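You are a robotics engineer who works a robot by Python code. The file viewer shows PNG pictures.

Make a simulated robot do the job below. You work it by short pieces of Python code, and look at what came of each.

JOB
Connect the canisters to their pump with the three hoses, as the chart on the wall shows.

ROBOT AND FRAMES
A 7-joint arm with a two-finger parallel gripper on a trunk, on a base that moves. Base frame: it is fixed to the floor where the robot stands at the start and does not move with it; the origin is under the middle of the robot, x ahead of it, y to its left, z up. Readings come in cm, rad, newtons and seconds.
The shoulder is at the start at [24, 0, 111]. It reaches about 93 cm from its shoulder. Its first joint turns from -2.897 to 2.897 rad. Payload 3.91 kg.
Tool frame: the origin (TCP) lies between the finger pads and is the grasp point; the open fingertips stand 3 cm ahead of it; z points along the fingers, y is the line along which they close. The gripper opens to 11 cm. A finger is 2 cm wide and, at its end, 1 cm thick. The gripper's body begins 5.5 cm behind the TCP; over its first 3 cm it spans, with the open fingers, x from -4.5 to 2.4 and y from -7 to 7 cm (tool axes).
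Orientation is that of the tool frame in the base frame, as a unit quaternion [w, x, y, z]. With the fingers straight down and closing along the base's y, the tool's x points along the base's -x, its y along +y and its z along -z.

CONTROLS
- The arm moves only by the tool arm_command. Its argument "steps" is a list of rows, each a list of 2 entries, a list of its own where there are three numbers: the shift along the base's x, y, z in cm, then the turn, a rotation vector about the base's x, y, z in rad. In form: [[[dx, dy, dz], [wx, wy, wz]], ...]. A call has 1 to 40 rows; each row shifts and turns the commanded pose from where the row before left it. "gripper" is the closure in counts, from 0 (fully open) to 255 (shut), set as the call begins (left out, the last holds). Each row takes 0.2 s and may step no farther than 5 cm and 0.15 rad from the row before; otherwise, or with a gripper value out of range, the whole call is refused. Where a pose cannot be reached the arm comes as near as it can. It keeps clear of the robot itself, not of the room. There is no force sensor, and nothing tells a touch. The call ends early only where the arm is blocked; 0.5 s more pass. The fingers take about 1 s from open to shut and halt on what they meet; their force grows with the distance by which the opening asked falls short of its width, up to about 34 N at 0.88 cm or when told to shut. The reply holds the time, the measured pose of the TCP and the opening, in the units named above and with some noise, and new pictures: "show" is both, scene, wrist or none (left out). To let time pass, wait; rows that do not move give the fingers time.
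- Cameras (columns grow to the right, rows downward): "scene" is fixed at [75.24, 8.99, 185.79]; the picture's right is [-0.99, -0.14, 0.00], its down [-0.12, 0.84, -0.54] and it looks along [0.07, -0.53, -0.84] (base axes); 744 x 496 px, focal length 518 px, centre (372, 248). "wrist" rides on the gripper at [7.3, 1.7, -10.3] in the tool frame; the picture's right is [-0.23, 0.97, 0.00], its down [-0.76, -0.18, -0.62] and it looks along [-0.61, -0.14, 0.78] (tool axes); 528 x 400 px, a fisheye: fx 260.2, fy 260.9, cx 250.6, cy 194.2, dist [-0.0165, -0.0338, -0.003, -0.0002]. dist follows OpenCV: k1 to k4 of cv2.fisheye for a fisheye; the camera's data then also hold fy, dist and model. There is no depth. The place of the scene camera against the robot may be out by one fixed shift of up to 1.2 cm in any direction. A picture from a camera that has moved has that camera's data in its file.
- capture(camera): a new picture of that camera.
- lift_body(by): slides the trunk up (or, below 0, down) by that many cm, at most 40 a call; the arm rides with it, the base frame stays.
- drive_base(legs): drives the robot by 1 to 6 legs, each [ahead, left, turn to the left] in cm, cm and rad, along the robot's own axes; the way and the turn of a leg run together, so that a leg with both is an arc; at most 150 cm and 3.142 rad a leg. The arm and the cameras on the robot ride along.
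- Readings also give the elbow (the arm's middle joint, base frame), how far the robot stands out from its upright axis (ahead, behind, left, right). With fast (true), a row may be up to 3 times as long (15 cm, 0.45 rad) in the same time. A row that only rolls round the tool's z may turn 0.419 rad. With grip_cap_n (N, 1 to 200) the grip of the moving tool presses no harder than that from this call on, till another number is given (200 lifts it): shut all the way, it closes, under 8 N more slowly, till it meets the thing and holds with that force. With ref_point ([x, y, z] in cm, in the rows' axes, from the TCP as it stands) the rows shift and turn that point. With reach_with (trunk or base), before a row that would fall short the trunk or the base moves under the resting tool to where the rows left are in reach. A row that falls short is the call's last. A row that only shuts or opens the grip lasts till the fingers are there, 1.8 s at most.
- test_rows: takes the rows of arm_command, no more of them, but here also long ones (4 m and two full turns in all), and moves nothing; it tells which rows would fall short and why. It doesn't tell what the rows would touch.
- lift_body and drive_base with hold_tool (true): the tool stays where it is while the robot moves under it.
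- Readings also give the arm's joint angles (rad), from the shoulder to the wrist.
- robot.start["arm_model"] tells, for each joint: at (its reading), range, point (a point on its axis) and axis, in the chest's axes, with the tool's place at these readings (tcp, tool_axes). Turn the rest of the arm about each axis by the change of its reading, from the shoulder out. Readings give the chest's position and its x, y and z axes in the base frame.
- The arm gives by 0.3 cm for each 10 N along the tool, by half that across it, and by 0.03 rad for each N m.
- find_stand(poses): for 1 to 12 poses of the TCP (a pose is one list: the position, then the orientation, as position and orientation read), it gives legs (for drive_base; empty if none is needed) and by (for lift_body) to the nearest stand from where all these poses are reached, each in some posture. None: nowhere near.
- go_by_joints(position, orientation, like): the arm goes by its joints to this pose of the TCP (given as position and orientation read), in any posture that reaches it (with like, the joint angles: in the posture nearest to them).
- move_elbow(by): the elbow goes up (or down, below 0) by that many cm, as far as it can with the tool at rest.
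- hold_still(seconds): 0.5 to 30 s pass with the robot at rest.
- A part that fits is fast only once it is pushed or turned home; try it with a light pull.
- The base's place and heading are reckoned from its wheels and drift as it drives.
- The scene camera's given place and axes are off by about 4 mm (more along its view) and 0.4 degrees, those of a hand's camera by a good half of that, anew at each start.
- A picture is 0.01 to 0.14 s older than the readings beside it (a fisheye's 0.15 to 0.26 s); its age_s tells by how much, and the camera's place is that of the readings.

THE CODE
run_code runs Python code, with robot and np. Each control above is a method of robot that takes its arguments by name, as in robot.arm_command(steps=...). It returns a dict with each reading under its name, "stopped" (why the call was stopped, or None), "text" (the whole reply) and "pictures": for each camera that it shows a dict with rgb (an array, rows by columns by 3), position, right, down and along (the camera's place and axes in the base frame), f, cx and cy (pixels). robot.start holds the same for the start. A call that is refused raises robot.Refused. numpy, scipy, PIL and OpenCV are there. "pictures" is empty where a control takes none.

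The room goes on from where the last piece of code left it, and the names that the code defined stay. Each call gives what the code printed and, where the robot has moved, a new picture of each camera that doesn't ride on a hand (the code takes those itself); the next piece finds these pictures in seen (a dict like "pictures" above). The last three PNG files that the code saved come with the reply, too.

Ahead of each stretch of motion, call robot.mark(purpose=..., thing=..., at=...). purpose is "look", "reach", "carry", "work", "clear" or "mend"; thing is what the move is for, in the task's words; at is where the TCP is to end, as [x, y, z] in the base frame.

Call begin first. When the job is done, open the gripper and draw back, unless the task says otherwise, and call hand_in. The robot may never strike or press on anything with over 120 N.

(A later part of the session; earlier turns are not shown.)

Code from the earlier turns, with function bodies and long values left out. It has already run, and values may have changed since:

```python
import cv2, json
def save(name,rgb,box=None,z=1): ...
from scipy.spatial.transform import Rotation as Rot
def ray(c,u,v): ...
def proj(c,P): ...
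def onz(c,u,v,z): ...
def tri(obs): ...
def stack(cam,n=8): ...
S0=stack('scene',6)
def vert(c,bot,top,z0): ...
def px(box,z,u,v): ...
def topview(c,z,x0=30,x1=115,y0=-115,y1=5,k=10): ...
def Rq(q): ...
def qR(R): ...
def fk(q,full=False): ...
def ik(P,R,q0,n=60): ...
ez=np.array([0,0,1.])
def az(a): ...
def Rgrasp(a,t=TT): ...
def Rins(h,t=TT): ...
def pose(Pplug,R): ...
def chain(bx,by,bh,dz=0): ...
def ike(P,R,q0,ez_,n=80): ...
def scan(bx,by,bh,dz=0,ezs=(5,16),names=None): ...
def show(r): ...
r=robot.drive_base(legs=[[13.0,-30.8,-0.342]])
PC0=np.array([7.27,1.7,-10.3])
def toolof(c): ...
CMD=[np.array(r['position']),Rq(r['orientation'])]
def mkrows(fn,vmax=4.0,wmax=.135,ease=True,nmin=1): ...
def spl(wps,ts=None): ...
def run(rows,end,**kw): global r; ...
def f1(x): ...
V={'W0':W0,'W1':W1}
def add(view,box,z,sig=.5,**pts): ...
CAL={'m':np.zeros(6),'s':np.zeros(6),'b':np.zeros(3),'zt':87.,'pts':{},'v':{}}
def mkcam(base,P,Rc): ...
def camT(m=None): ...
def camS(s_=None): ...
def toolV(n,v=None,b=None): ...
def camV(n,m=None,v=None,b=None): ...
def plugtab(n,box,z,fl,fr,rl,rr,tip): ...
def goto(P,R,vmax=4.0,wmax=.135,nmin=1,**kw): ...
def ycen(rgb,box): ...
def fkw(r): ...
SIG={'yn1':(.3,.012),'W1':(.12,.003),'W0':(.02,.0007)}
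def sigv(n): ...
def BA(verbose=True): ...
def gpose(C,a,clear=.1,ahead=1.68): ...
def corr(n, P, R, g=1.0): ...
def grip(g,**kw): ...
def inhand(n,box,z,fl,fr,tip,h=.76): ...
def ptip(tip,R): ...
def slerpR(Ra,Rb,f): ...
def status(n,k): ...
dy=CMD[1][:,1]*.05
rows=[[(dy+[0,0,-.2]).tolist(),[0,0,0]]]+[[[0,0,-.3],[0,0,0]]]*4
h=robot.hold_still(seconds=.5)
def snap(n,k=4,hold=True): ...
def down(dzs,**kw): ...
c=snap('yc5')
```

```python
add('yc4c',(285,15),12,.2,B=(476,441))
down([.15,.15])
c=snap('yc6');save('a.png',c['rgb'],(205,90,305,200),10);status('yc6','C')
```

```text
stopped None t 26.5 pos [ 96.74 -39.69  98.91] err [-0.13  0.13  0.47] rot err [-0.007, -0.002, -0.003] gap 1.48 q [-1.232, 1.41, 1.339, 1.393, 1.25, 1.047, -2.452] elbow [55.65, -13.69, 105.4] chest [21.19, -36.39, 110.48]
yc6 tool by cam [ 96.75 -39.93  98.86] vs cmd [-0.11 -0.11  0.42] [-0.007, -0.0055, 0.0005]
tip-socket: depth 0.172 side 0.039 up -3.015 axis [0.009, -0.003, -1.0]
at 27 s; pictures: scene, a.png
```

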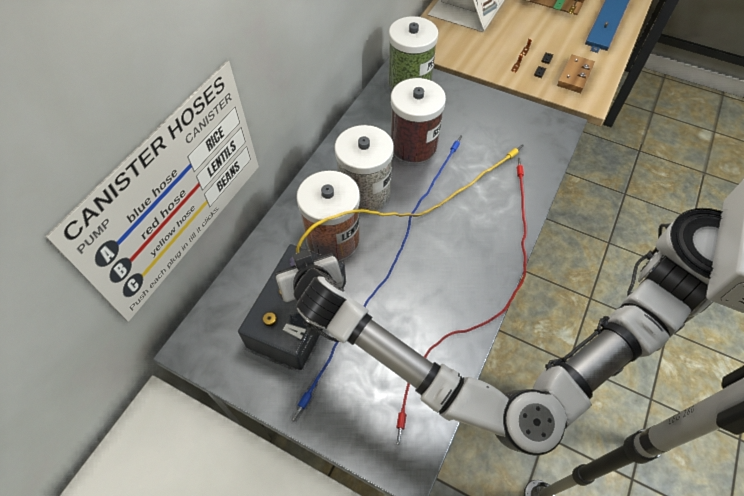

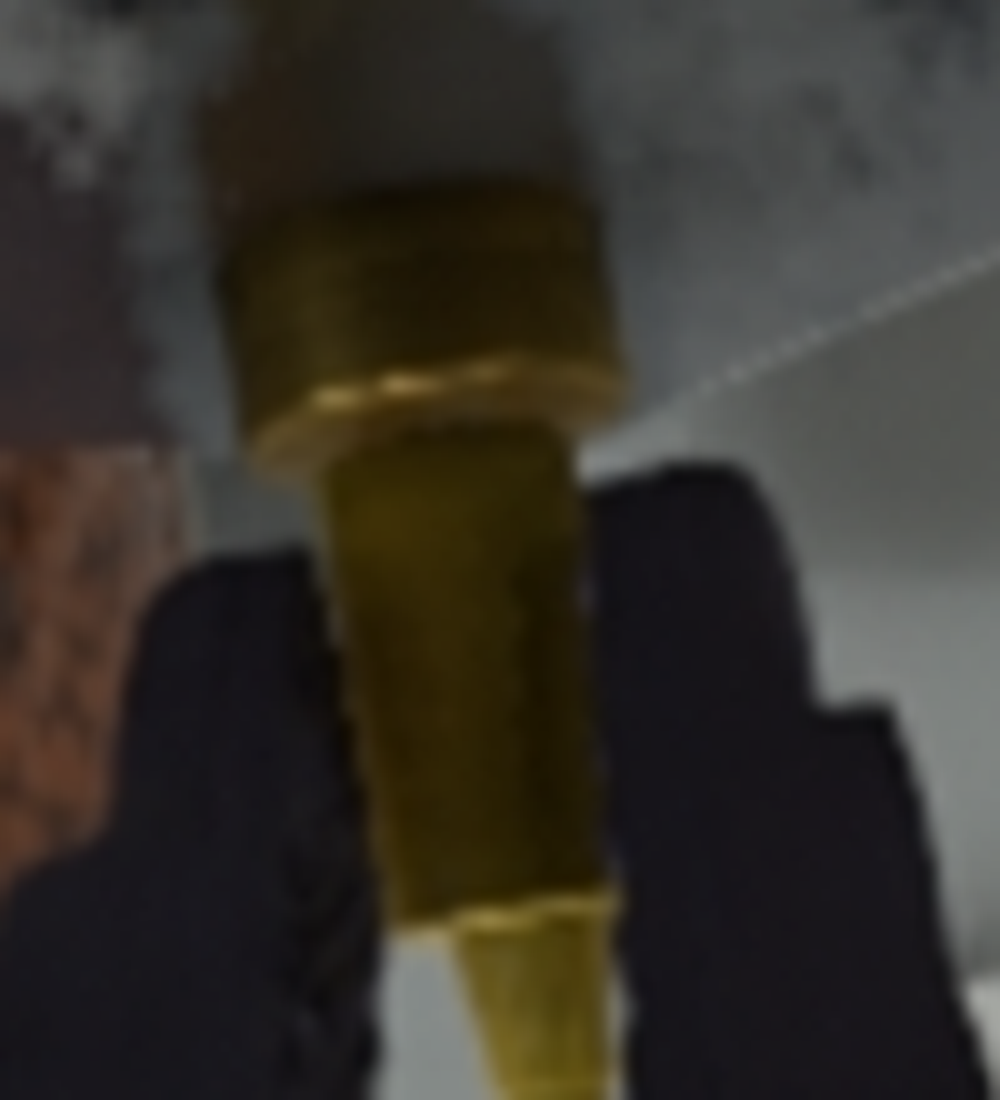

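```python
down([.15,.1])
c=snap('yc7');save('a.png',c['rgb'],(205,90,305,200),10);status('yc7','C')
def shift(a,b,box):
    g=lambda c:cv2.cvtColor(c['rgb'],cv2.COLOR_RGB2GRAY).astype('f4')
    A=g(a)[box[1]:box[3],box[0]:box[2]];B=g(b)
    Wm=np.array([[1,0,box[0]],[0,1,box[1]]],'f4')
    m=cv2.matchTemplate(B[box[1]-12:box[3]+12,box[0]-12:box[2]+12],A,cv2.TM_CCOEFF_NORMED);j,i=np.unravel_index(m.argmax(),m.shape);Wm[0,2]+=i-12;Wm[1,2]+=j-12
    cc,Wm=cv2.findTransformECC(A,B,Wm,cv2.MOTION_TRANSLATION,(3,100,1e-5),None,1)
    return np.array([Wm[0,2]-box[0],Wm[1,2]-box[1]]),round(cc,2)
for a,b in(('yc5','yc6'),('yc6','yc7')): print(shift(V[a],V[b],(220,100,275,128)),shift(V[a],V[b],(240,172,270,200)))
```

```text
stopped None t 27.5 pos [ 96.87 -39.71  98.7 ] err [0.   0.11 0.51] rot err [-0.007, -0.003, 0.001] gap 1.48 q [-1.232, 1.407, 1.34, 1.393, 1.25, 1.044, -2.449] elbow [55.75, -13.87, 105.47] chest [21.19, -36.39, 110.49]
yc7 tool by cam [ 96.62 -39.73  98.7 ] vs cmd [-0.24  0.09  0.51] [-0.009, -0.0058, -0.0011]
tip-socket: depth -0.054 side 0.020 up -3.166 axis [0.009, -0.005, -1.0]
(array([0.74, 3.9 ], dtype=float32), 0.98) (array([-0.  ,  0.03], dtype=float32), 1.0)
(array([0.49, 2.8 ], dtype=float32), 0.99) (array([ 0.01, -0.1 ], dtype=float32), 1.0)
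at 28 s; pictures: scene, a.png
```

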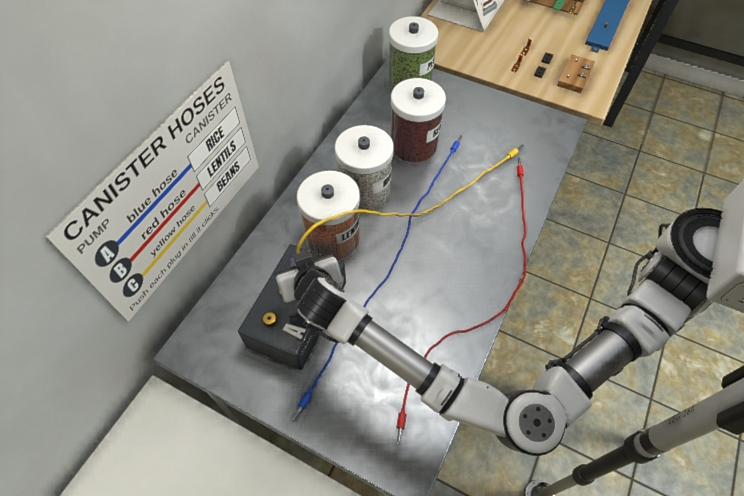

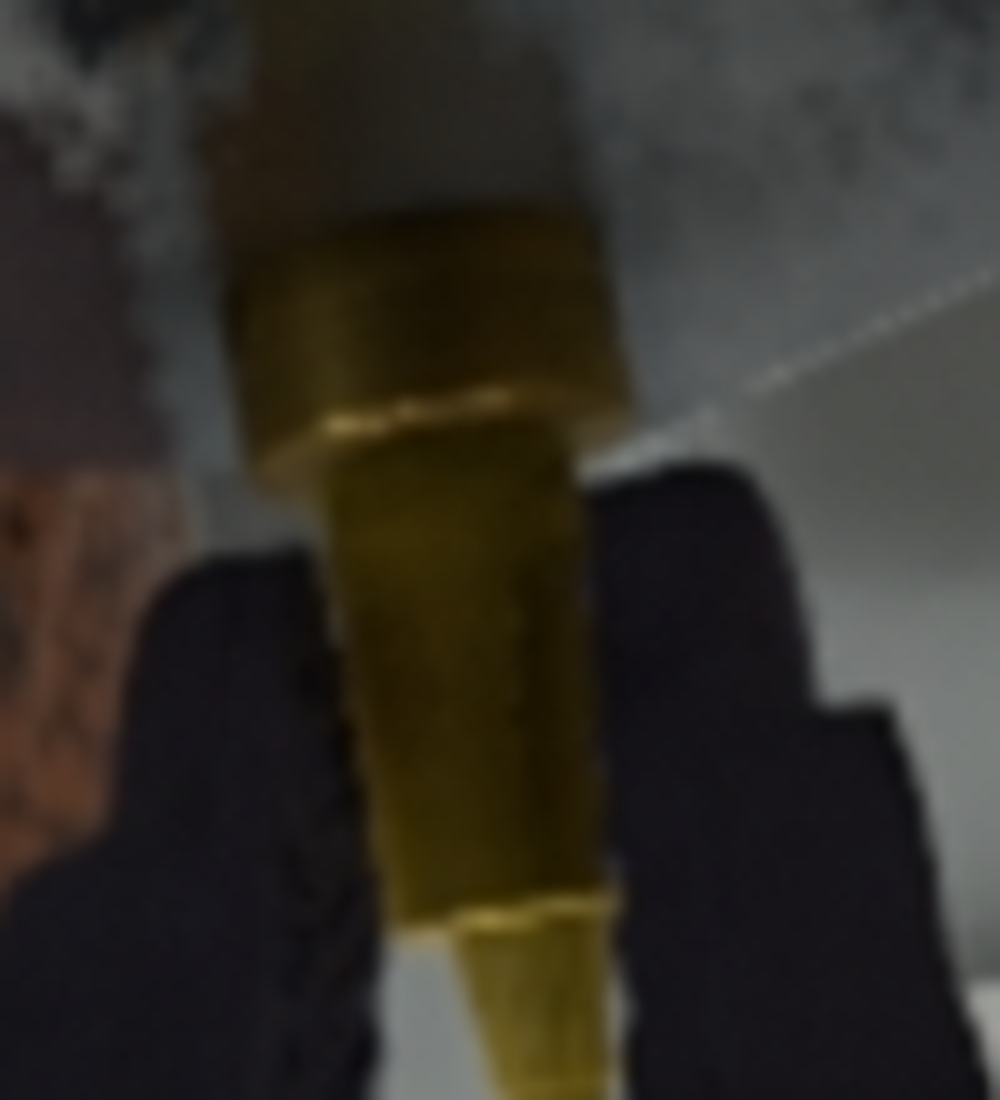

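```python
down([.2])
c=snap('yc8');save('a.png',c['rgb'],(205,90,305,200),10);status('yc8','C')
for a,b in(('yc7','yc8'),): print(shift(V[a],V[b],(220,100,275,128)),shift(V[a],V[b],(240,172,270,200)))
```

```text
stopped None t 28.4 pos [ 96.86 -39.7   98.7 ] err [-0.01  0.12  0.71] rot err [-0.011, -0.007, -0.001] gap 1.48 q [-1.234, 1.403, 1.339, 1.393, 1.25, 1.042, -2.447] elbow [55.75, -13.87, 105.47] chest [21.15, -36.39, 110.5]
yc8 tool by cam [ 96.78 -39.88  98.74] vs cmd [-0.08 -0.06  0.75] [-0.0124, -0.0092, -0.0015]
tip-socket: depth 0.179 side 0.092 up -3.120 axis [0.013, -0.008, -1.0]
(array([-0.02,  0.14], dtype=float32), 1.0) (array([0.06, 0.12], dtype=float32), 1.0)
at 29 s; pictures: scene, a.png
```

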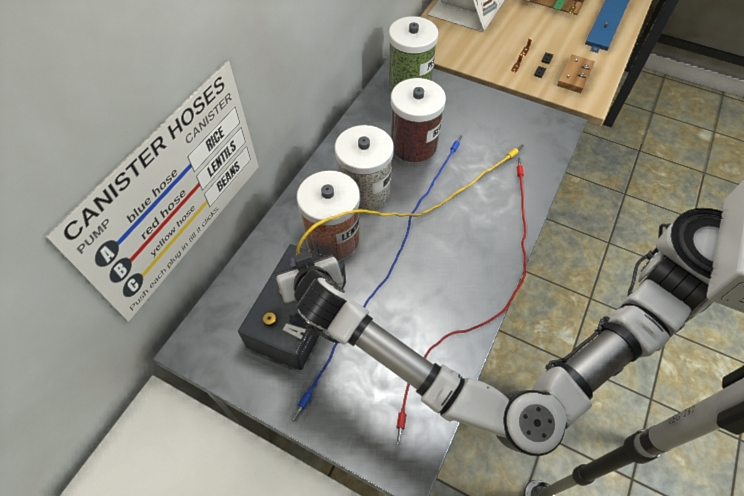

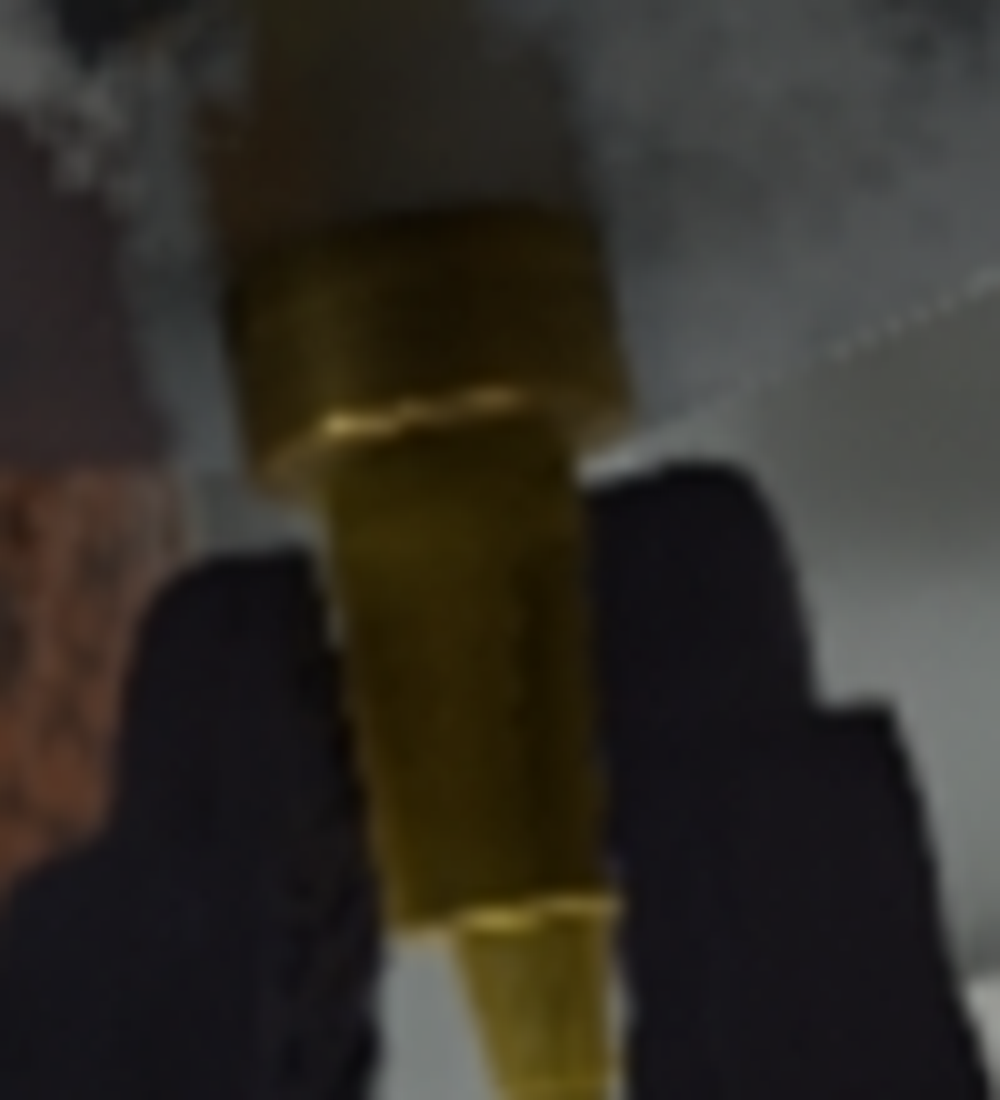

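```python
down([-.5,-.45,-.22])
c=snap('yc9');save('a.png',c['rgb'],(205,90,305,200),10);status('yc9','C')
for a,b in(('yc8','yc9'),): print(shift(V[a],V[b],(220,100,275,128)),shift(V[a],V[b],(240,172,270,200)))
```

```text
stopped None t 29.7 pos [ 96.75 -39.85  98.85] err [-0.12 -0.03 -0.31] rot err [0.0, 0.007, -0.001] gap 1.48 q [-1.227, 1.417, 1.342, 1.388, 1.248, 1.056, -2.457] elbow [55.95, -14.03, 105.73] chest [21.33, -36.35, 110.47]
yc9 tool by cam [ 96.84 -39.94  98.78] vs cmd [-0.02 -0.12 -0.38] [0.0012, 0.0081, -0.0024]
tip-socket: depth 0.137 side 0.064 up -3.125 axis [-0.005, 0.006, -1.0]
(array([ 0.  , -0.71], dtype=float32), 0.99) (array([-0.04, -0.  ], dtype=float32), 1.0)
at 30 s; pictures: scene, a.png
```

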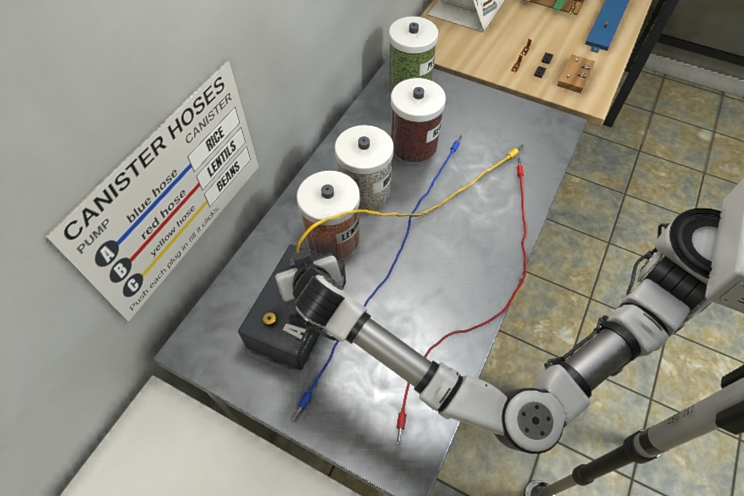

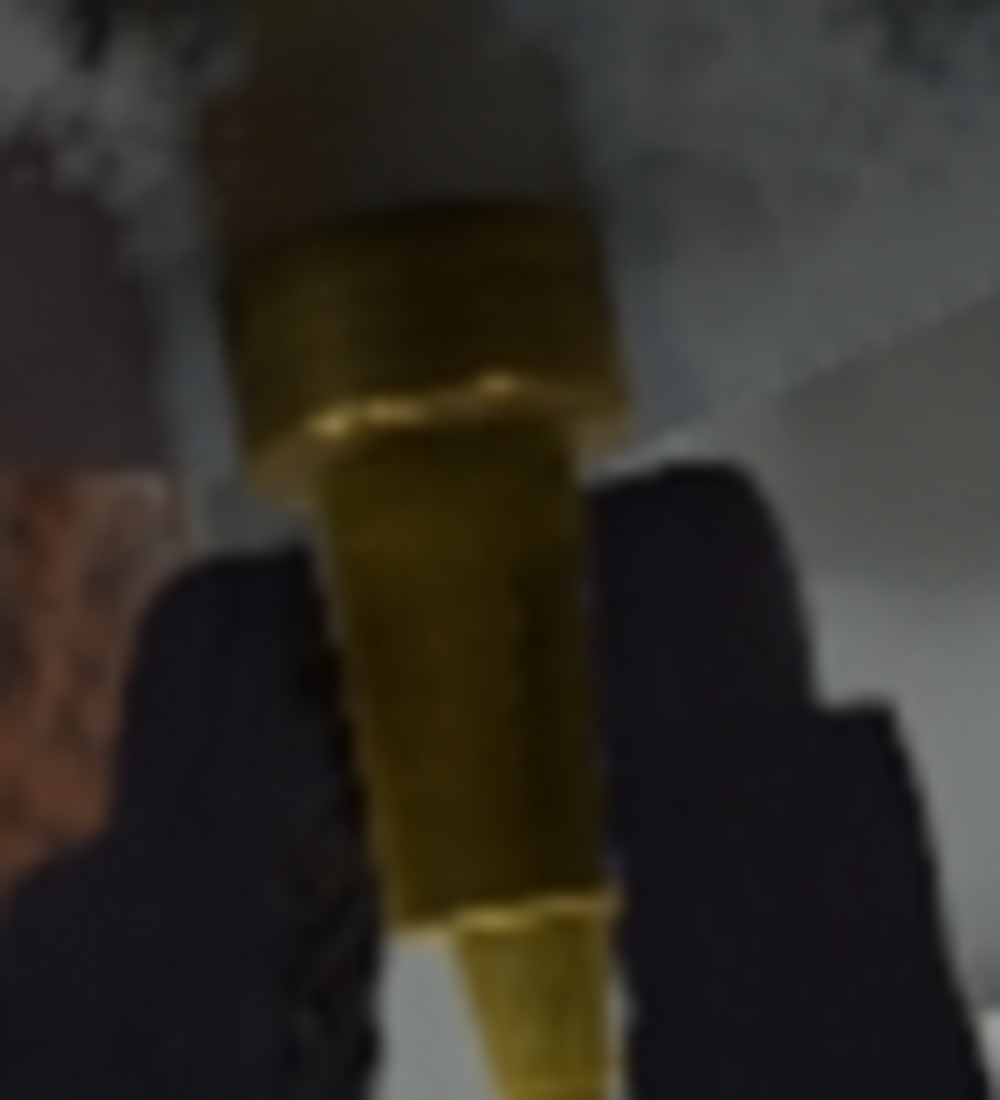

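```python
for n in('yc1','yc2','yc3','yn2','yn3'): SIG[n]=(.1,.003)
def sigv(n):
    a,b=SIG.get(n,(.07,.002));return np.r_[[a]*3,[b]*3]
SIG['W0']=(.07,.002)
ZTP=(86.0,.12)
BA(['A','B','C','rnc','rnt','rnr','bnc','pbl','ptl'])
S3=stack('scene',3)
print('red near moved px',shift(S0,S3,(390,405,412,450)),'blue',shift(S0,S3,(288,385,318,425)))
a_=np.degrees(np.arctan2(*(CAL['pts']['rnt']-CAL['pts']['rnr'])[1::-1]));print(a_)
Pg,Rg=gpose(CAL['pts']['rnc'],a_,clear=.15)
def leave(Pg,Rg,via,back=6):
    P0,R0=CMD
    return [(P0-R0[:,2]*back,R0),(np.array(via,float),slerpR(R0,Rg,.55)),(Pg+ez*5,Rg),(Pg,Rg)]
def multi(wps,vmax=4,wmax=.135,slow_end=2.):
    # one spline; the last stretch is slower
    w=[tuple(CMD)]+list(wps)
    d=[max(np.linalg.norm(b[0]-a[0])/4,Rot.from_matrix(b[1]@a[1].T).magnitude()/.135,1e-3) for a,b in zip(w,w[1:])]
    ts=np.r_[0,np.cumsum(d)]/sum(d)
    from scipy.interpolate import PchipInterpolator
    cp=PchipInterpolator(ts,[x[0] for x in w]);R0=w[0][1]
    cr=PchipInterpolator(ts,[Rot.from_matrix(x[1]@R0.T).as_rotvec() for x in w])
    fn=lambda x:(cp(x),Rot.from_rotvec(cr(x)).as_matrix()@R0)
    ss=np.linspace(0,1,600);PR=[fn(x) for x in ss];Pe=PR[-1][0];Ps=PR[0][0]
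    c=[0]
    for a,b in zip(PR,PR[1:]):
        v=min(vmax,slow_end*.5+.35*np.linalg.norm(Pe-a[0]),1.5+.5*np.linalg.norm(Ps-a[0]))
        c.append(max(np.linalg.norm(b[0]-a[0])/v,Rot.from_matrix(b[1]@a[1].T).magnitude()/wmax,1e-9))
    c=np.cumsum(c);n=int(np.ceil(c[-1]));rows=[];Pp,Rp=PR[0];path=[]
    for x in np.interp(np.arange(1,n+1)/n*c[-1],c,ss):
        P,R=fn(x);rows.append([(P-Pp).round(4).tolist(),Rot.from_matrix(R@Rp.T).as_rotvec().round(5).tolist()]);Pp,Rp=P,R;path.append((P,R))
    return rows,(Pp,Rp),path
rows,end,path=multi(leave(Pg,Rg,(82,-25,104)));print(len(rows),Pg);print(robot.test_rows(steps=rows)['text'])
for P,R in path: print(P,P+R@[0,0,3],P+R@PC0)
```

```text
mount [0.2017, -0.101, 0.0937, 0.0003, -0.0015, 0.0004] scene [0.1108, 0.3177, 0.0781, 0.0008, -0.0041, 0.0044] b [-0.021, 0.519, 0.001] zt 85.96 +- 0.08 rms 0.57
A [101.09 -29.16  95.64] [0.12 0.11 0.09] [('S', [0.0, 0.0]), ('W1', [0.0, 0.5])]
B [ 99.47 -35.53  95.64] [0.1  0.08 0.08] [('S', [0.0, -0.3]), ('W1', [0.0, 0.6]), ('yc1', [-0.0, -0.0]), ('yc2', [0.0, 0.0]), ('yc3', [-0.0, 0.0]), ('yc4c', [-0.0, -0.1])]
C [ 97.83 -41.76  95.63] [0.08 0.12 0.08] [('S', [0.0, 0.1]), ('W1', [-0.1, 0.2]), ('yc1', [0.0, 0.0]), ('yc2', [-0.0, -0.0]), ('yc3', [-0.0, -0.0]), ('yc4c', [0.0, 0.3])]
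rnc [ 73.86 -15.94  86.74] [0.07 0.07 0.1 ] [('S', [0.3, 0.1]), ('W0', [0.5, -0.0]), ('yn1', [-0.0, 0.1]), ('yn2', [-0.0, 0.0]), ('yn3', [0.2, -0.1])]
rnt [ 74.09 -11.54  86.76] [0.08 0.09 0.1 ] [('yn2', [-0.0, -0.3]), ('yn1', [-0.0, 0.1]), ('yn3', [0.0, 0.1])]
rnr [ 73.79 -17.32  86.76] [0.07 0.07 0.1 ] [('yn2', [0.2, 0.0]), ('yn1', [-0.1, -0.1]), ('yn3', [-0.1, 0.0])]
bnc [ 92.6  -17.1   86.74] [0.11 0.08 0.1 ] [('S', [0.1, 0.1]), ('W1', [-0.1, -0.0]), ('yn1', [-0.1, 0.1]), ('yn2', [0.3, -0.2])]
pbl [ 94.9  -23.09  85.98] [0.16 0.11 0.1 ] [('S', [-0.7, 0.5]), ('W1', [-0.1, -0.0]), ('yn1', [-0.2, -0.2]), ('yn2', [-0.5, 1.0])]
ptl [ 94.59 -23.12  94.3 ] [0.18 0.12 0.23] [('S', [-0.2, 0.1]), ('W1', [0.2, -0.7]), ('yn1', [0.5, 0.1])]
views {'yn1': [-0.077, -0.454, -0.01, -0.01, 0.001, -0.02], 'yn3': [0.007, -0.122, 0.021, -0.0, 0.0, -0.002]}
red near moved px (array([ 0.11, -0.37], dtype=float32), 0.87) blue (array([ 2.9 , -4.09], dtype=float32), 0.68)
87.0485446825499
19 [ 73.77 -17.62  89.05]
every row is in reach
[ 96.28 -38.68 100.45] [ 97.43 -40.67  98.52] [ 91.47 -26.95 101.5 ]
[ 95.23 -36.81 102.47] [ 96.38 -38.8  100.54] [ 90.42 -25.08 103.52]
[ 92.92 -33.94 103.31] [ 94.03 -35.88 101.31] [ 88.23 -22.2  104.77]
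[ 90.6  -31.75 103.6 ] [ 91.59 -33.47 101.35] [ 86.38 -20.12 106.57]
[ 88.89 -30.34 103.75] [ 89.75 -31.81 101.28] [ 85.18 -19.02 108.24]
[ 87.37 -29.17 103.85] [ 88.12 -30.36 101.2 ] [ 84.21 -18.37 109.78]
[ 85.95 -28.11 103.92] [ 86.58 -28.99 101.12] [ 83.35 -18.02 111.21]
[ 84.56 -27.07 103.97] [ 85.08 -27.62 101.06] [ 82.54 -17.85 112.5 ]
[ 83.14 -25.96 103.99] [ 83.56 -26.17 101.03] [ 81.69 -17.79 113.64]
[ 81.61 -24.65 103.97] [ 81.94 -24.51 101.  ] [ 80.72 -17.67 114.57]
[ 80.09 -23.3  103.5 ] [ 80.34 -22.81 100.55] [ 79.76 -17.64 114.88]
[ 78.63 -22.   102.61] [ 78.82 -21.16  99.73] [ 78.81 -17.76 114.6 ]
[ 77.2  -20.71 101.37] [ 77.35 -19.54  98.61] [ 77.86 -17.97 113.77]
[ 75.79 -19.45  99.7 ] [ 75.91 -17.95  97.1 ] [ 76.89 -18.26 112.32]
[ 74.41 -18.19  97.18] [ 74.51 -16.4   94.78] [ 75.89 -18.59 109.81]
[ 73.77 -17.62  94.14] [ 73.87 -15.69  91.84] [ 75.41 -18.75 106.7 ]
[ 73.77 -17.62  91.85] [ 73.87 -15.69  89.55] [ 75.41 -18.75 104.42]
[ 73.77 -17.62  90.22] [ 73.87 -15.69  87.92] [ 75.41 -18.75 102.78]
[ 73.77 -17.62  89.05] [ 73.87 -15.69  86.75] [ 75.41 -18.75 101.61]
at 30 s; pictures: scene
```

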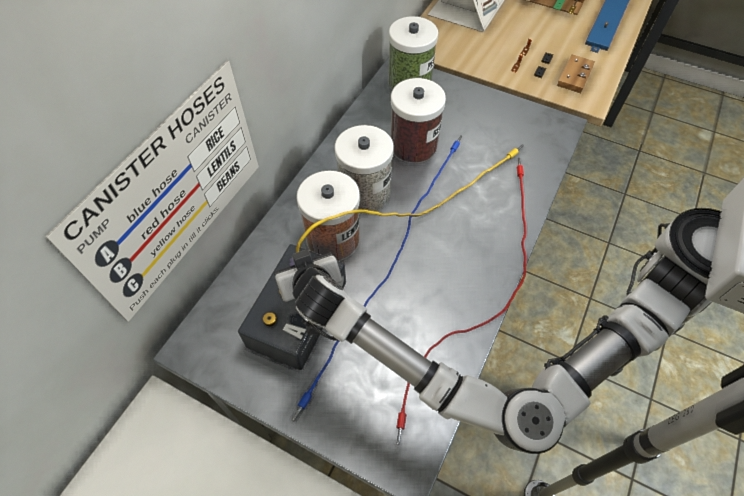

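```python
robot.mark(purpose='clear',thing='yellow hose plug in socket C',at=[94,-35,103])
grip(162)
robot.mark(purpose='reach',thing='red hose, pump end',at=Pg.round(1).tolist())
run(rows,end)
c=snap('rn1');print(c['P']-Pg);save('a.png',c['rgb'],(190,70,330,220),8)
print((proj(camV('rn1'),CAL['pts']['rnt'])-[190,70]+.5)*8)
S3=stack('scene',3);save('b.png',S3['rgb'],(230,150,440,430),4)
```

```text
stopped None t 31.0 pos [ 96.98 -39.86  99.15] err [ 0.11 -0.04 -0.01] rot err [0.005, 0.001, -0.003] gap 4.07 q [-1.227, 1.421, 1.34, 1.386, 1.25, 1.054, -2.456] elbow [55.86, -13.86, 105.93] chest [21.32, -36.35, 110.51]
stopped None t 35.2 pos [ 73.78 -17.64  88.95] err [ 0.01 -0.02 -0.1 ] rot err [0.0, 0.0, 0.002] gap 4.07 q [-1.471, 1.866, 1.93, 2.042, 1.936, 1.642, -2.435] elbow [48.16, -8.97, 120.01] chest [21.32, -36.38, 110.52]
rn1 tool by cam [ 73.8  -17.75  89.08] vs cmd [ 0.03 -0.14  0.04] [-0.0026, -0.0001, -0.0017]
[ 0.03 -0.14  0.04]
[405.62 162.25]
at 36 s; pictures: scene, a.png, b.png
```

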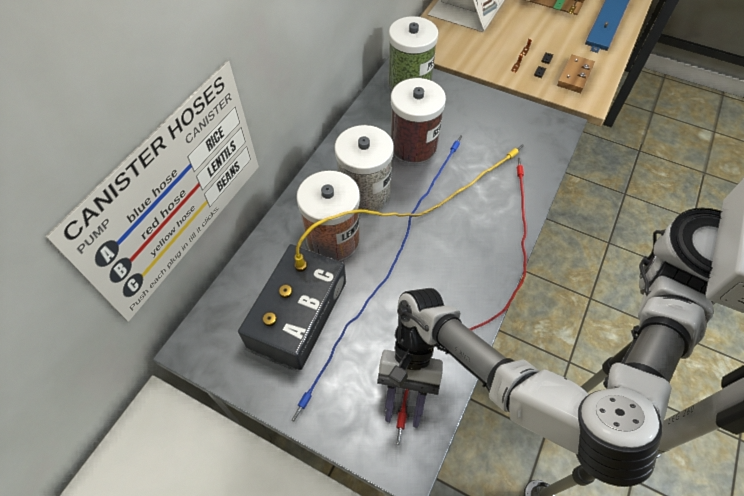

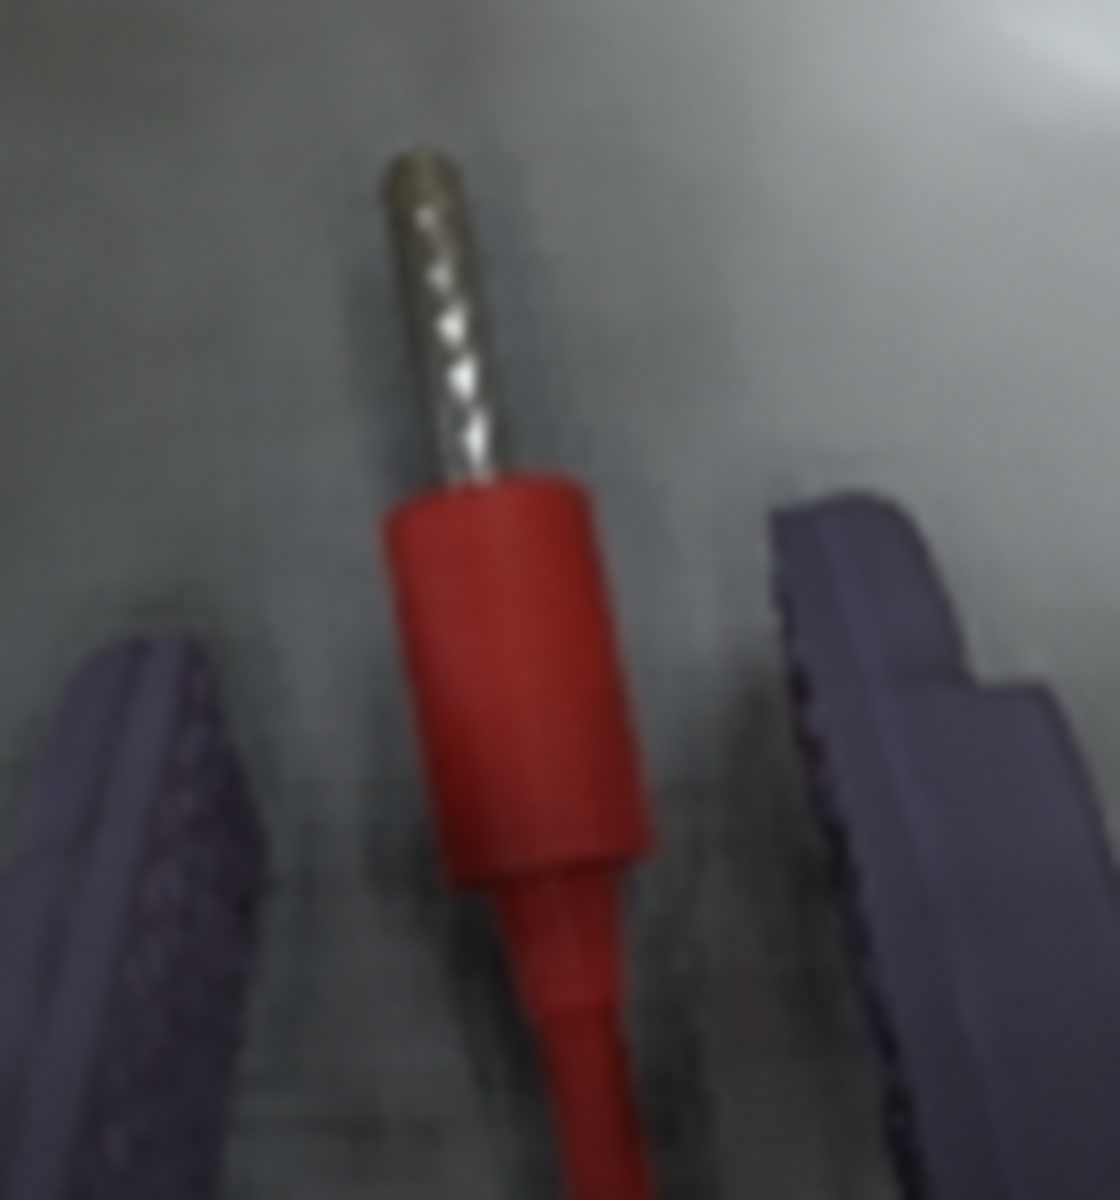

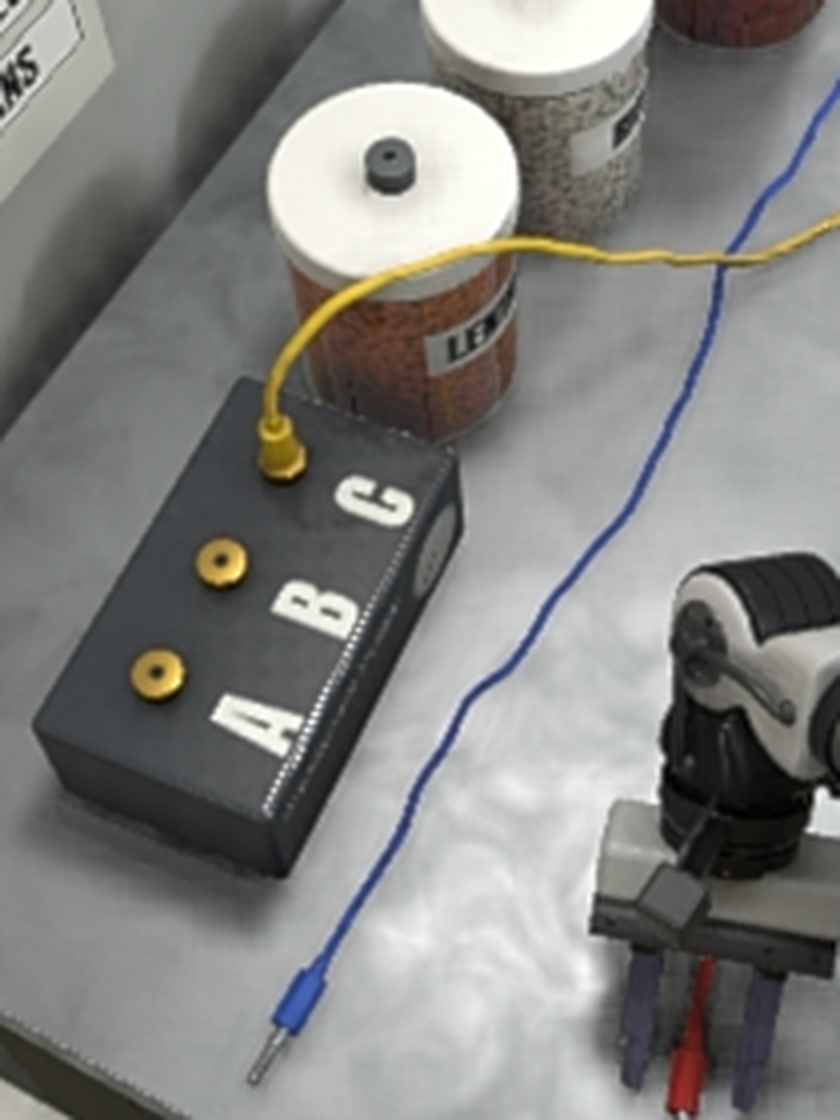

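```python
grip(255)
c=snap('rn2',hold=False);save('a.png',c['rgb'],(190,70,330,220),8)
```

```text
stopped None t 36.7 pos [ 73.76 -17.63  88.99] err [-0.01 -0.01 -0.06] rot err [0.0, 0.0, 0.002] gap 1.44 q [-1.471, 1.866, 1.93, 2.042, 1.934, 1.642, -2.433] elbow [48.1, -9.41, 119.9] chest [21.31, -36.38, 110.52]
rn2 tool by cam [ 73.8  -17.74  89.09] vs cmd [ 0.03 -0.12  0.05] [-0.0024, -0.0001, -0.0017]
at 37 s; pictures: scene, a.png
```

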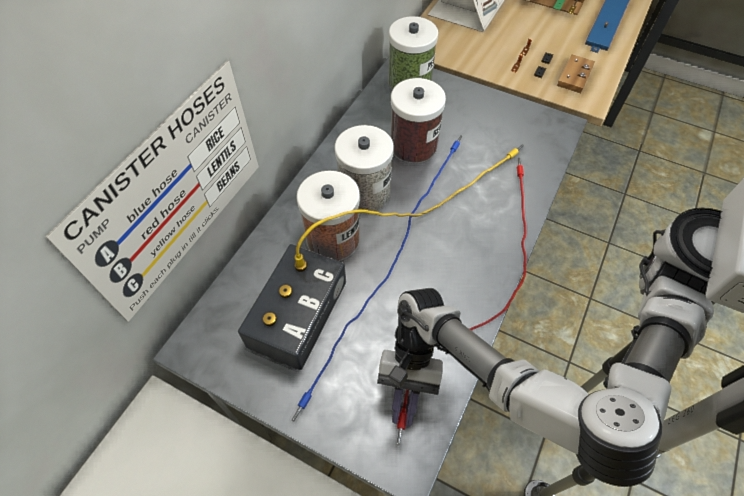

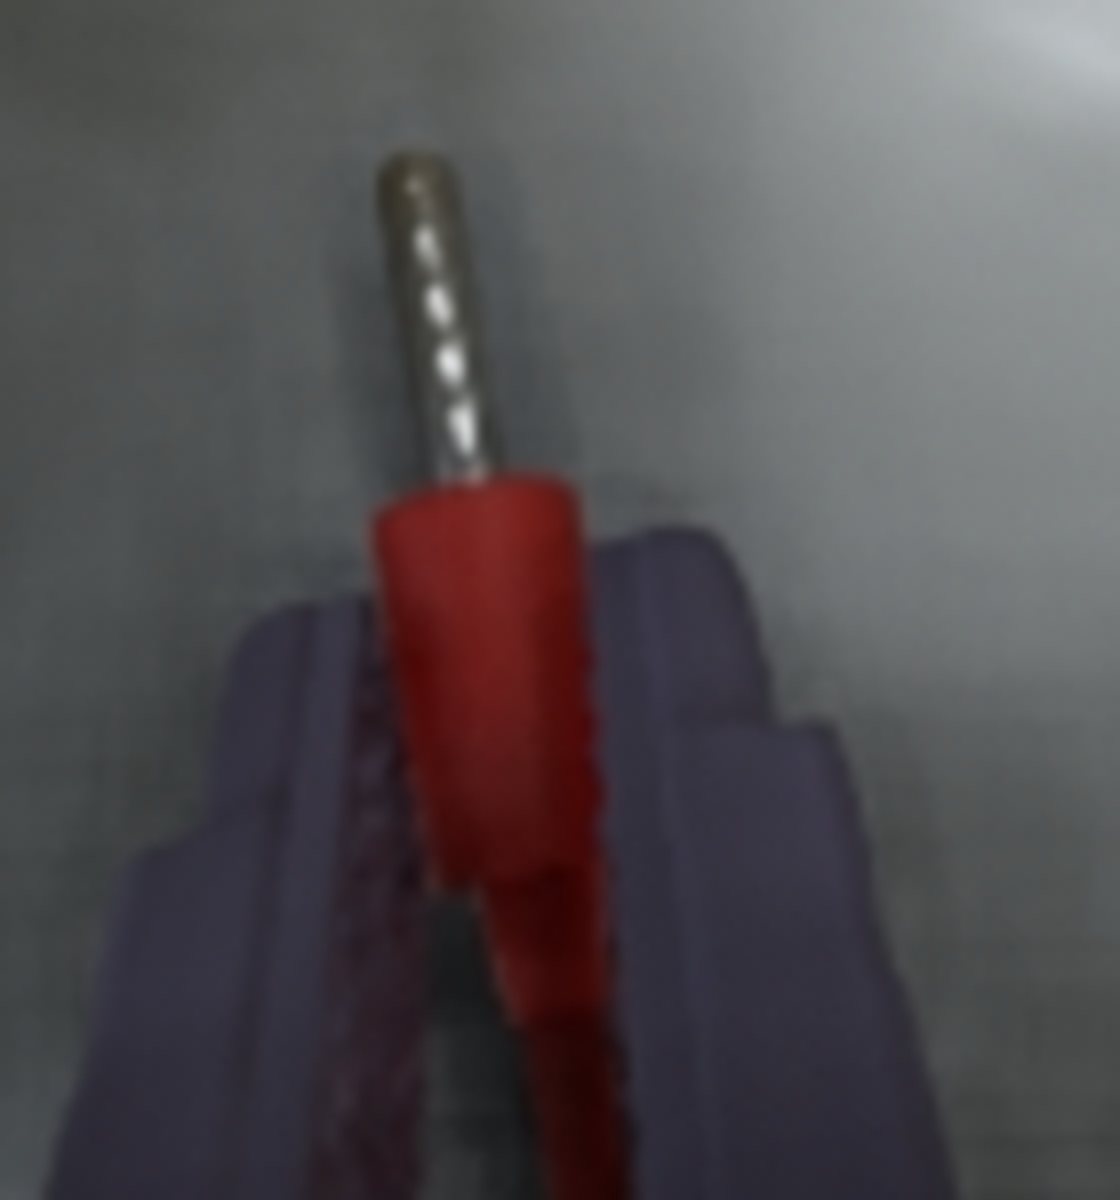

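```python
def fuse(c):
    rr=c['r'];P,R=toolof(c);c['P']=(P+np.array(rr['position']))/2;c['R']=slerpR(R,Rq(rr['orientation']),.5)
for n in V:
    if n not in('W0','W1'): fuse(V[n])
def snap(n,k=4,hold=True):
    rr=robot.hold_still(seconds=.5) if hold else r
    c=stack('wrist',k);V[n]=c;c['r']=rr;fuse(c)
    print(n,'tool',c['P'],'vs cmd',c['P']-CMD[0],Rot.from_matrix(c['R']@CMD[1].T).as_rotvec().round(4).tolist());return c
def sigv(n):
    a,b=SIG.get(n,(.055,.0016));return np.r_[[a]*3,[b]*3]
add('rn1',(190,70),8,.35,rnc=(519,683),rnt=(418,144),rnf=(486,499),rnr=(552,868))
BA(['A','B','C'])
print('yellow:');Ty,Fy,Ay=inhand('yn4',(190,70),8,(370,548),(582,505),(410,163),h=.8)
print('seated front vs C',np.mean([V[n]['P']+V[n]['R']@Fy for n in('yc7','yc8','yc9')],0)-CAL['pts']['C'])
TIP,FR,AXS=inhand('rn2',(190,70),8,(371,521),(578,482),(411,146),h=.8)
R1=Rins(-60);B_=CAL['pts']['B'];Ra=CMD[1]
wps=[(CMD[0]+[.5,0,5],slerpR(Ra,R1,.06)),(np.array([82,-22,103.]),slerpR(Ra,R1,.55)),(ptip(B_+[-3.5,2,4.5],R1)[0],R1),ptip(B_+[0.1,0,1.0],R1)]
rows,end,path=multi(wps);print(len(rows));print(robot.test_rows(steps=rows)['text'])
for P,R in path: print(P+R@TIP,P+R@PC0)
```

```text
mount [0.2053, -0.0971, 0.0796, -0.0001, -0.0015, 0.0015] scene [0.109, 0.4876, 0.1175, 0.0002, -0.0053, 0.0029] b [0.025, 0.665, 0.001] zt 85.95 +- 0.08 rms 0.58
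A [101.16 -29.12  95.63] [0.11 0.11 0.08] [('S', [0.0, 0.0]), ('W1', [-0.0, 0.5])]
B [ 99.53 -35.5   95.63] [0.09 0.08 0.08] [('S', [0.1, -0.3]), ('W1', [-0.0, 0.6]), ('yc1', [-0.0, -0.0]), ('yc2', [0.0, 0.0]), ('yc3', [0.0, -0.0]), ('yc4c', [-0.0, -0.1])]
C [ 97.87 -41.74  95.63] [0.07 0.11 0.08] [('S', [0.1, 0.0]), ('W1', [-0.1, 0.1]), ('yc1', [0.0, -0.0]), ('yc2', [-0.0, -0.1]), ('yc3', [-0.0, -0.0]), ('yc4c', [0.1, 0.2])]
views {'yn1': [0.053, -0.403, -0.044, -0.011, 0.002, -0.021]}
yellow:
tip [3.31 0.   5.65] front [ 0.99 -0.02  3.71] axis [0.77 0.01 0.64] pin 3.019664322811734 dia 1.603520630296509
seated front vs C [ 0.01 -0.   -0.01]
tip [3.4  0.03 5.83] front [ 1.1  -0.    3.91] axis [0.77 0.01 0.64] pin 2.991370214307496 dia 1.5751270321225088
18
every row is in reach
[ 74.2  -11.33  88.39] [ 75.46 -18.41 103.44]
[ 74.46 -11.48  90.94] [ 75.61 -17.68 106.38]
[ 75.21 -12.06  92.94] [ 76.09 -16.33 109.04]
[ 76.18 -13.05  94.1 ] [ 76.7  -15.32 110.62]
[ 77.31 -14.27  94.9 ] [ 77.39 -14.53 111.57]
[ 78.57 -15.67  95.51] [ 78.15 -13.94 112.09]
[ 79.96 -17.21  96.03] [ 78.97 -13.52 112.26]
[ 81.5  -18.87  96.53] [ 79.89 -13.3  112.17]
[ 83.16 -20.63  97.05] [ 80.88 -13.3  111.86]
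[ 84.83 -22.55  97.55] [ 81.85 -13.58 111.29]
[ 86.6  -24.59  98.07] [ 82.89 -14.16 110.55]
[ 88.56 -26.77  98.66] [ 84.12 -15.07 109.68]
[ 90.87 -29.19  99.31] [ 85.7  -16.42 108.71]
[ 93.89 -31.94  99.96] [ 88.08 -18.41 107.78]
[ 96.45 -33.76 100.04] [ 90.48 -20.06 107.44]
[ 97.99 -34.63  98.69] [ 92.02 -20.93 106.09]
[ 98.94 -35.14  97.49] [ 92.96 -21.44 104.89]
[ 99.63 -35.5   96.63] [ 93.65 -21.8  104.04]
at 37 s; pictures: scene
```

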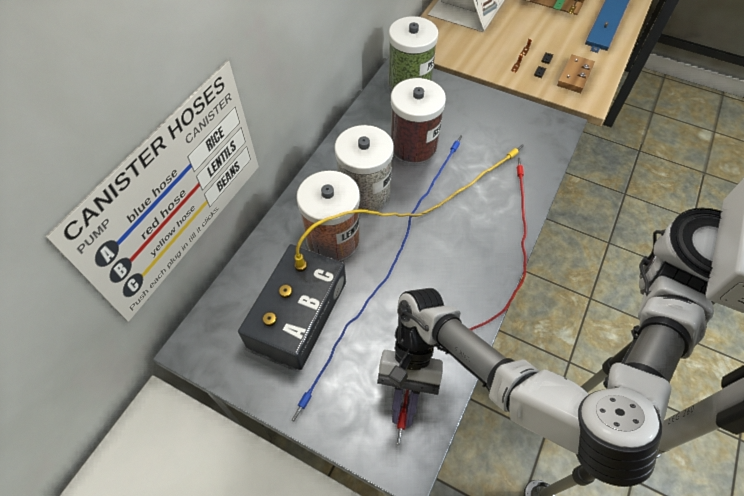

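```python
robot.mark(purpose='carry',thing='red hose to pump socket B',at=end[0].round(1).tolist())
run(rows,end)
c=snap('rb1');status('rb1','B');save('a.png',c['rgb'],(195,40,295,150),10);save('b.png',c['rgb'],(280,0,380,70),10)
print((proj(camV('rb1'),CAL['pts']['B'])-[195,40]+.5)*10,(proj(camT(),TIP)-[195,40]+.5)*10,(proj(camV('rb1'),CAL['pts']['A'])-[280,0]+.5)*10)
```

```text
stopped None t 40.8 pos [ 98.59 -33.48 103.03] err [0.13 0.05 0.05] rot err [0.001, 0.001, 0.0] gap 1.44 q [-1.225, 1.496, 1.293, 1.204, 1.127, 1.173, -2.316] elbow [56.19, -13.73, 108.51] chest [21.16, -36.41, 110.34]
rb1 tool [ 98.48 -33.55 103.01] vs cmd [ 0.02 -0.03  0.02] [0.0012, 0.0011, 0.0002]
tip-socket: depth 0.069 side 0.085 up 1.018 axis [0.006, 0.007, -1.0]
[422.89 345.5 ] [463.75 482.5 ] [320.42 167.53]
at 41 s; pictures: scene, a.png, b.png
```

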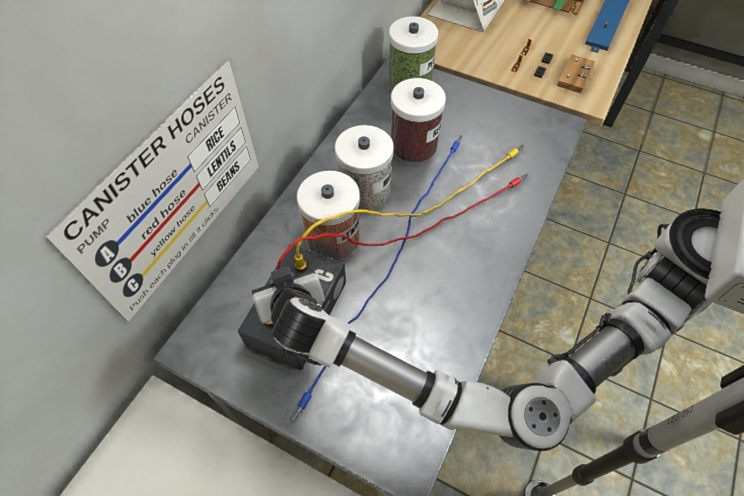

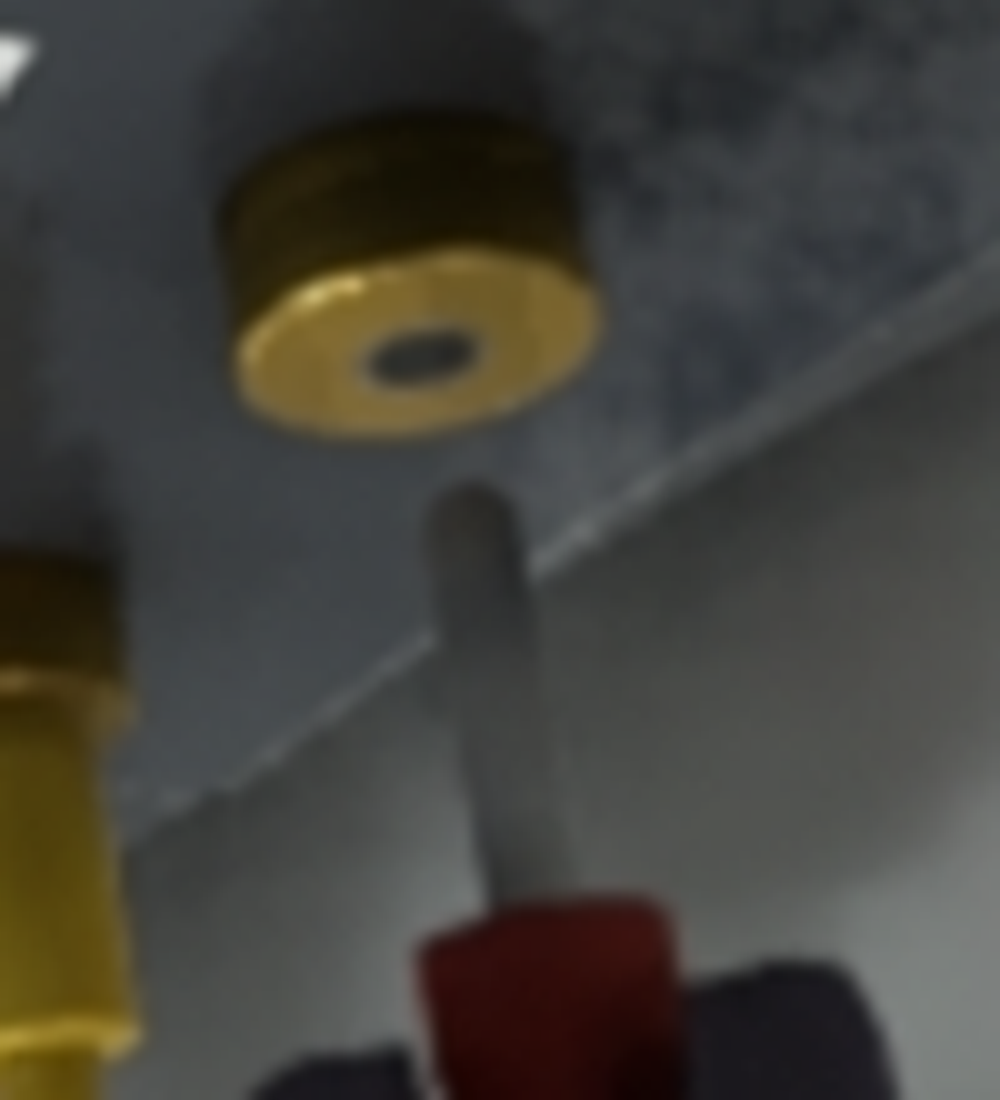

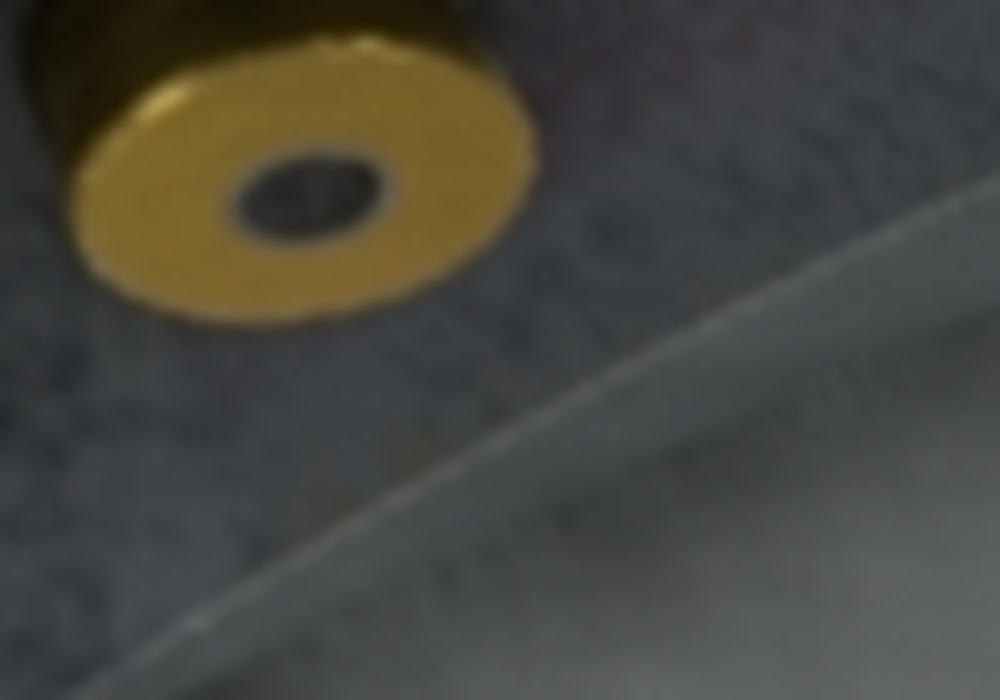

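```python
add('rb1',(195,40),10,.2,B=(423,357));add('rb1',(280,0),10,.2,A=(310,197))
BA(['A','B'])
def enter(n,k,name,depth=.8):
    d=status(n,k);e0=toolV(n)[0]-CMD[0]
    h=d[2]-.25
    rows=[[[-d[0],-d[1],-h*.6],[0,0,0]],[[0,0,-h*.4],[0,0,0]]]+[[[0,0,-(depth+.25)/3],[0,0,0]]]*3
    run([[[float(x) for x in a],b] for a,b in rows],(CMD[0]-d-ez*depth,CMD[1]))
    c=snap(name);status(name,k);give=(c['P']-CMD[0]-e0)[2];print('give',give);return e0,give
robot.mark(purpose='work',thing='red hose plug into pump socket B',at=(CMD[0]-ez*4).round(1).tolist())
e0,give=enter('rb1','B','rb2');save('a.png',V['rb2']['rgb'],(205,65,295,165),9)
if give<.25:
    down([.5,.6,.6,.5,.4,.3,.2])
    c=snap('rb3');status('rb3','B');print('give',(c['P']-CMD[0]-e0)[2]);save('b.png',c['rgb'],(205,90,305,200),10)
```

```text
mount [0.2148, -0.095, 0.0613, -0.0002, -0.0015, 0.0018] scene [0.123, 0.3908, 0.2331, 0.0012, -0.0054, 0.0022] b [0.032, 0.663, 0.001] zt 85.96 +- 0.08 rms 0.58
A [101.19 -29.24  95.64] [0.08 0.07 0.06] [('S', [0.1, -0.3]), ('W1', [-0.2, 0.6]), ('rb1', [0.0, -0.1])]
B [ 99.54 -35.51  95.64] [0.07 0.08 0.06] [('S', [0.1, -0.1]), ('W1', [0.0, 0.6]), ('yc1', [0.0, -0.0]), ('yc2', [0.0, 0.0]), ('yc3', [0.0, -0.0]), ('yc4c', [-0.0, -0.1]), ('rb1', [0.0, 0.0])]
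views {'rn1': [-0.021, -0.056, 0.008, -0.0, 0.0, 0.0], 'yn1': [0.05, -0.413, -0.037, -0.011, 0.001, -0.021]}
tip-socket: depth 0.004 side 0.105 up 0.974 axis [0.006, 0.007, -1.0]
stopped None t 42.6 pos [ 98.41 -33.47 101.29] err [0.04 0.11 0.08] rot err [0.003, 0.004, 0.001] gap 1.44 q [-1.232, 1.47, 1.311, 1.215, 1.138, 1.155, -2.304] elbow [55.53, -13.73, 107.28] chest [21.15, -36.41, 110.34]
rb2 tool [ 98.4  -33.53 101.17] vs cmd [ 0.03  0.05 -0.04] [-0.0002, 0.0032, 0.0008]
tip-socket: depth -0.009 side 0.017 up -0.823 axis [0.004, 0.005, -1.0]
give -0.023445621972086883
stopped None t 44.7 pos [ 98.39 -33.41  98.91] err [0.02 0.17 0.8 ] rot err [-0.012, -0.011, 0.002] gap 1.44 q [-1.244, 1.428, 1.326, 1.227, 1.15, 1.119, -2.278] elbow [55.79, -13.39, 106.2] chest [21.13, -36.39, 110.32]
rb3 tool [ 98.32 -33.48  98.89] vs cmd [-0.05  0.1   0.78] [-0.0123, -0.0115, 0.0012]
tip-socket: depth 0.017 side 0.014 up -3.065 axis [0.019, -0.007, -1.0]
give 0.7925777573728254
at 45 s; pictures: scene, a.png, b.png
```

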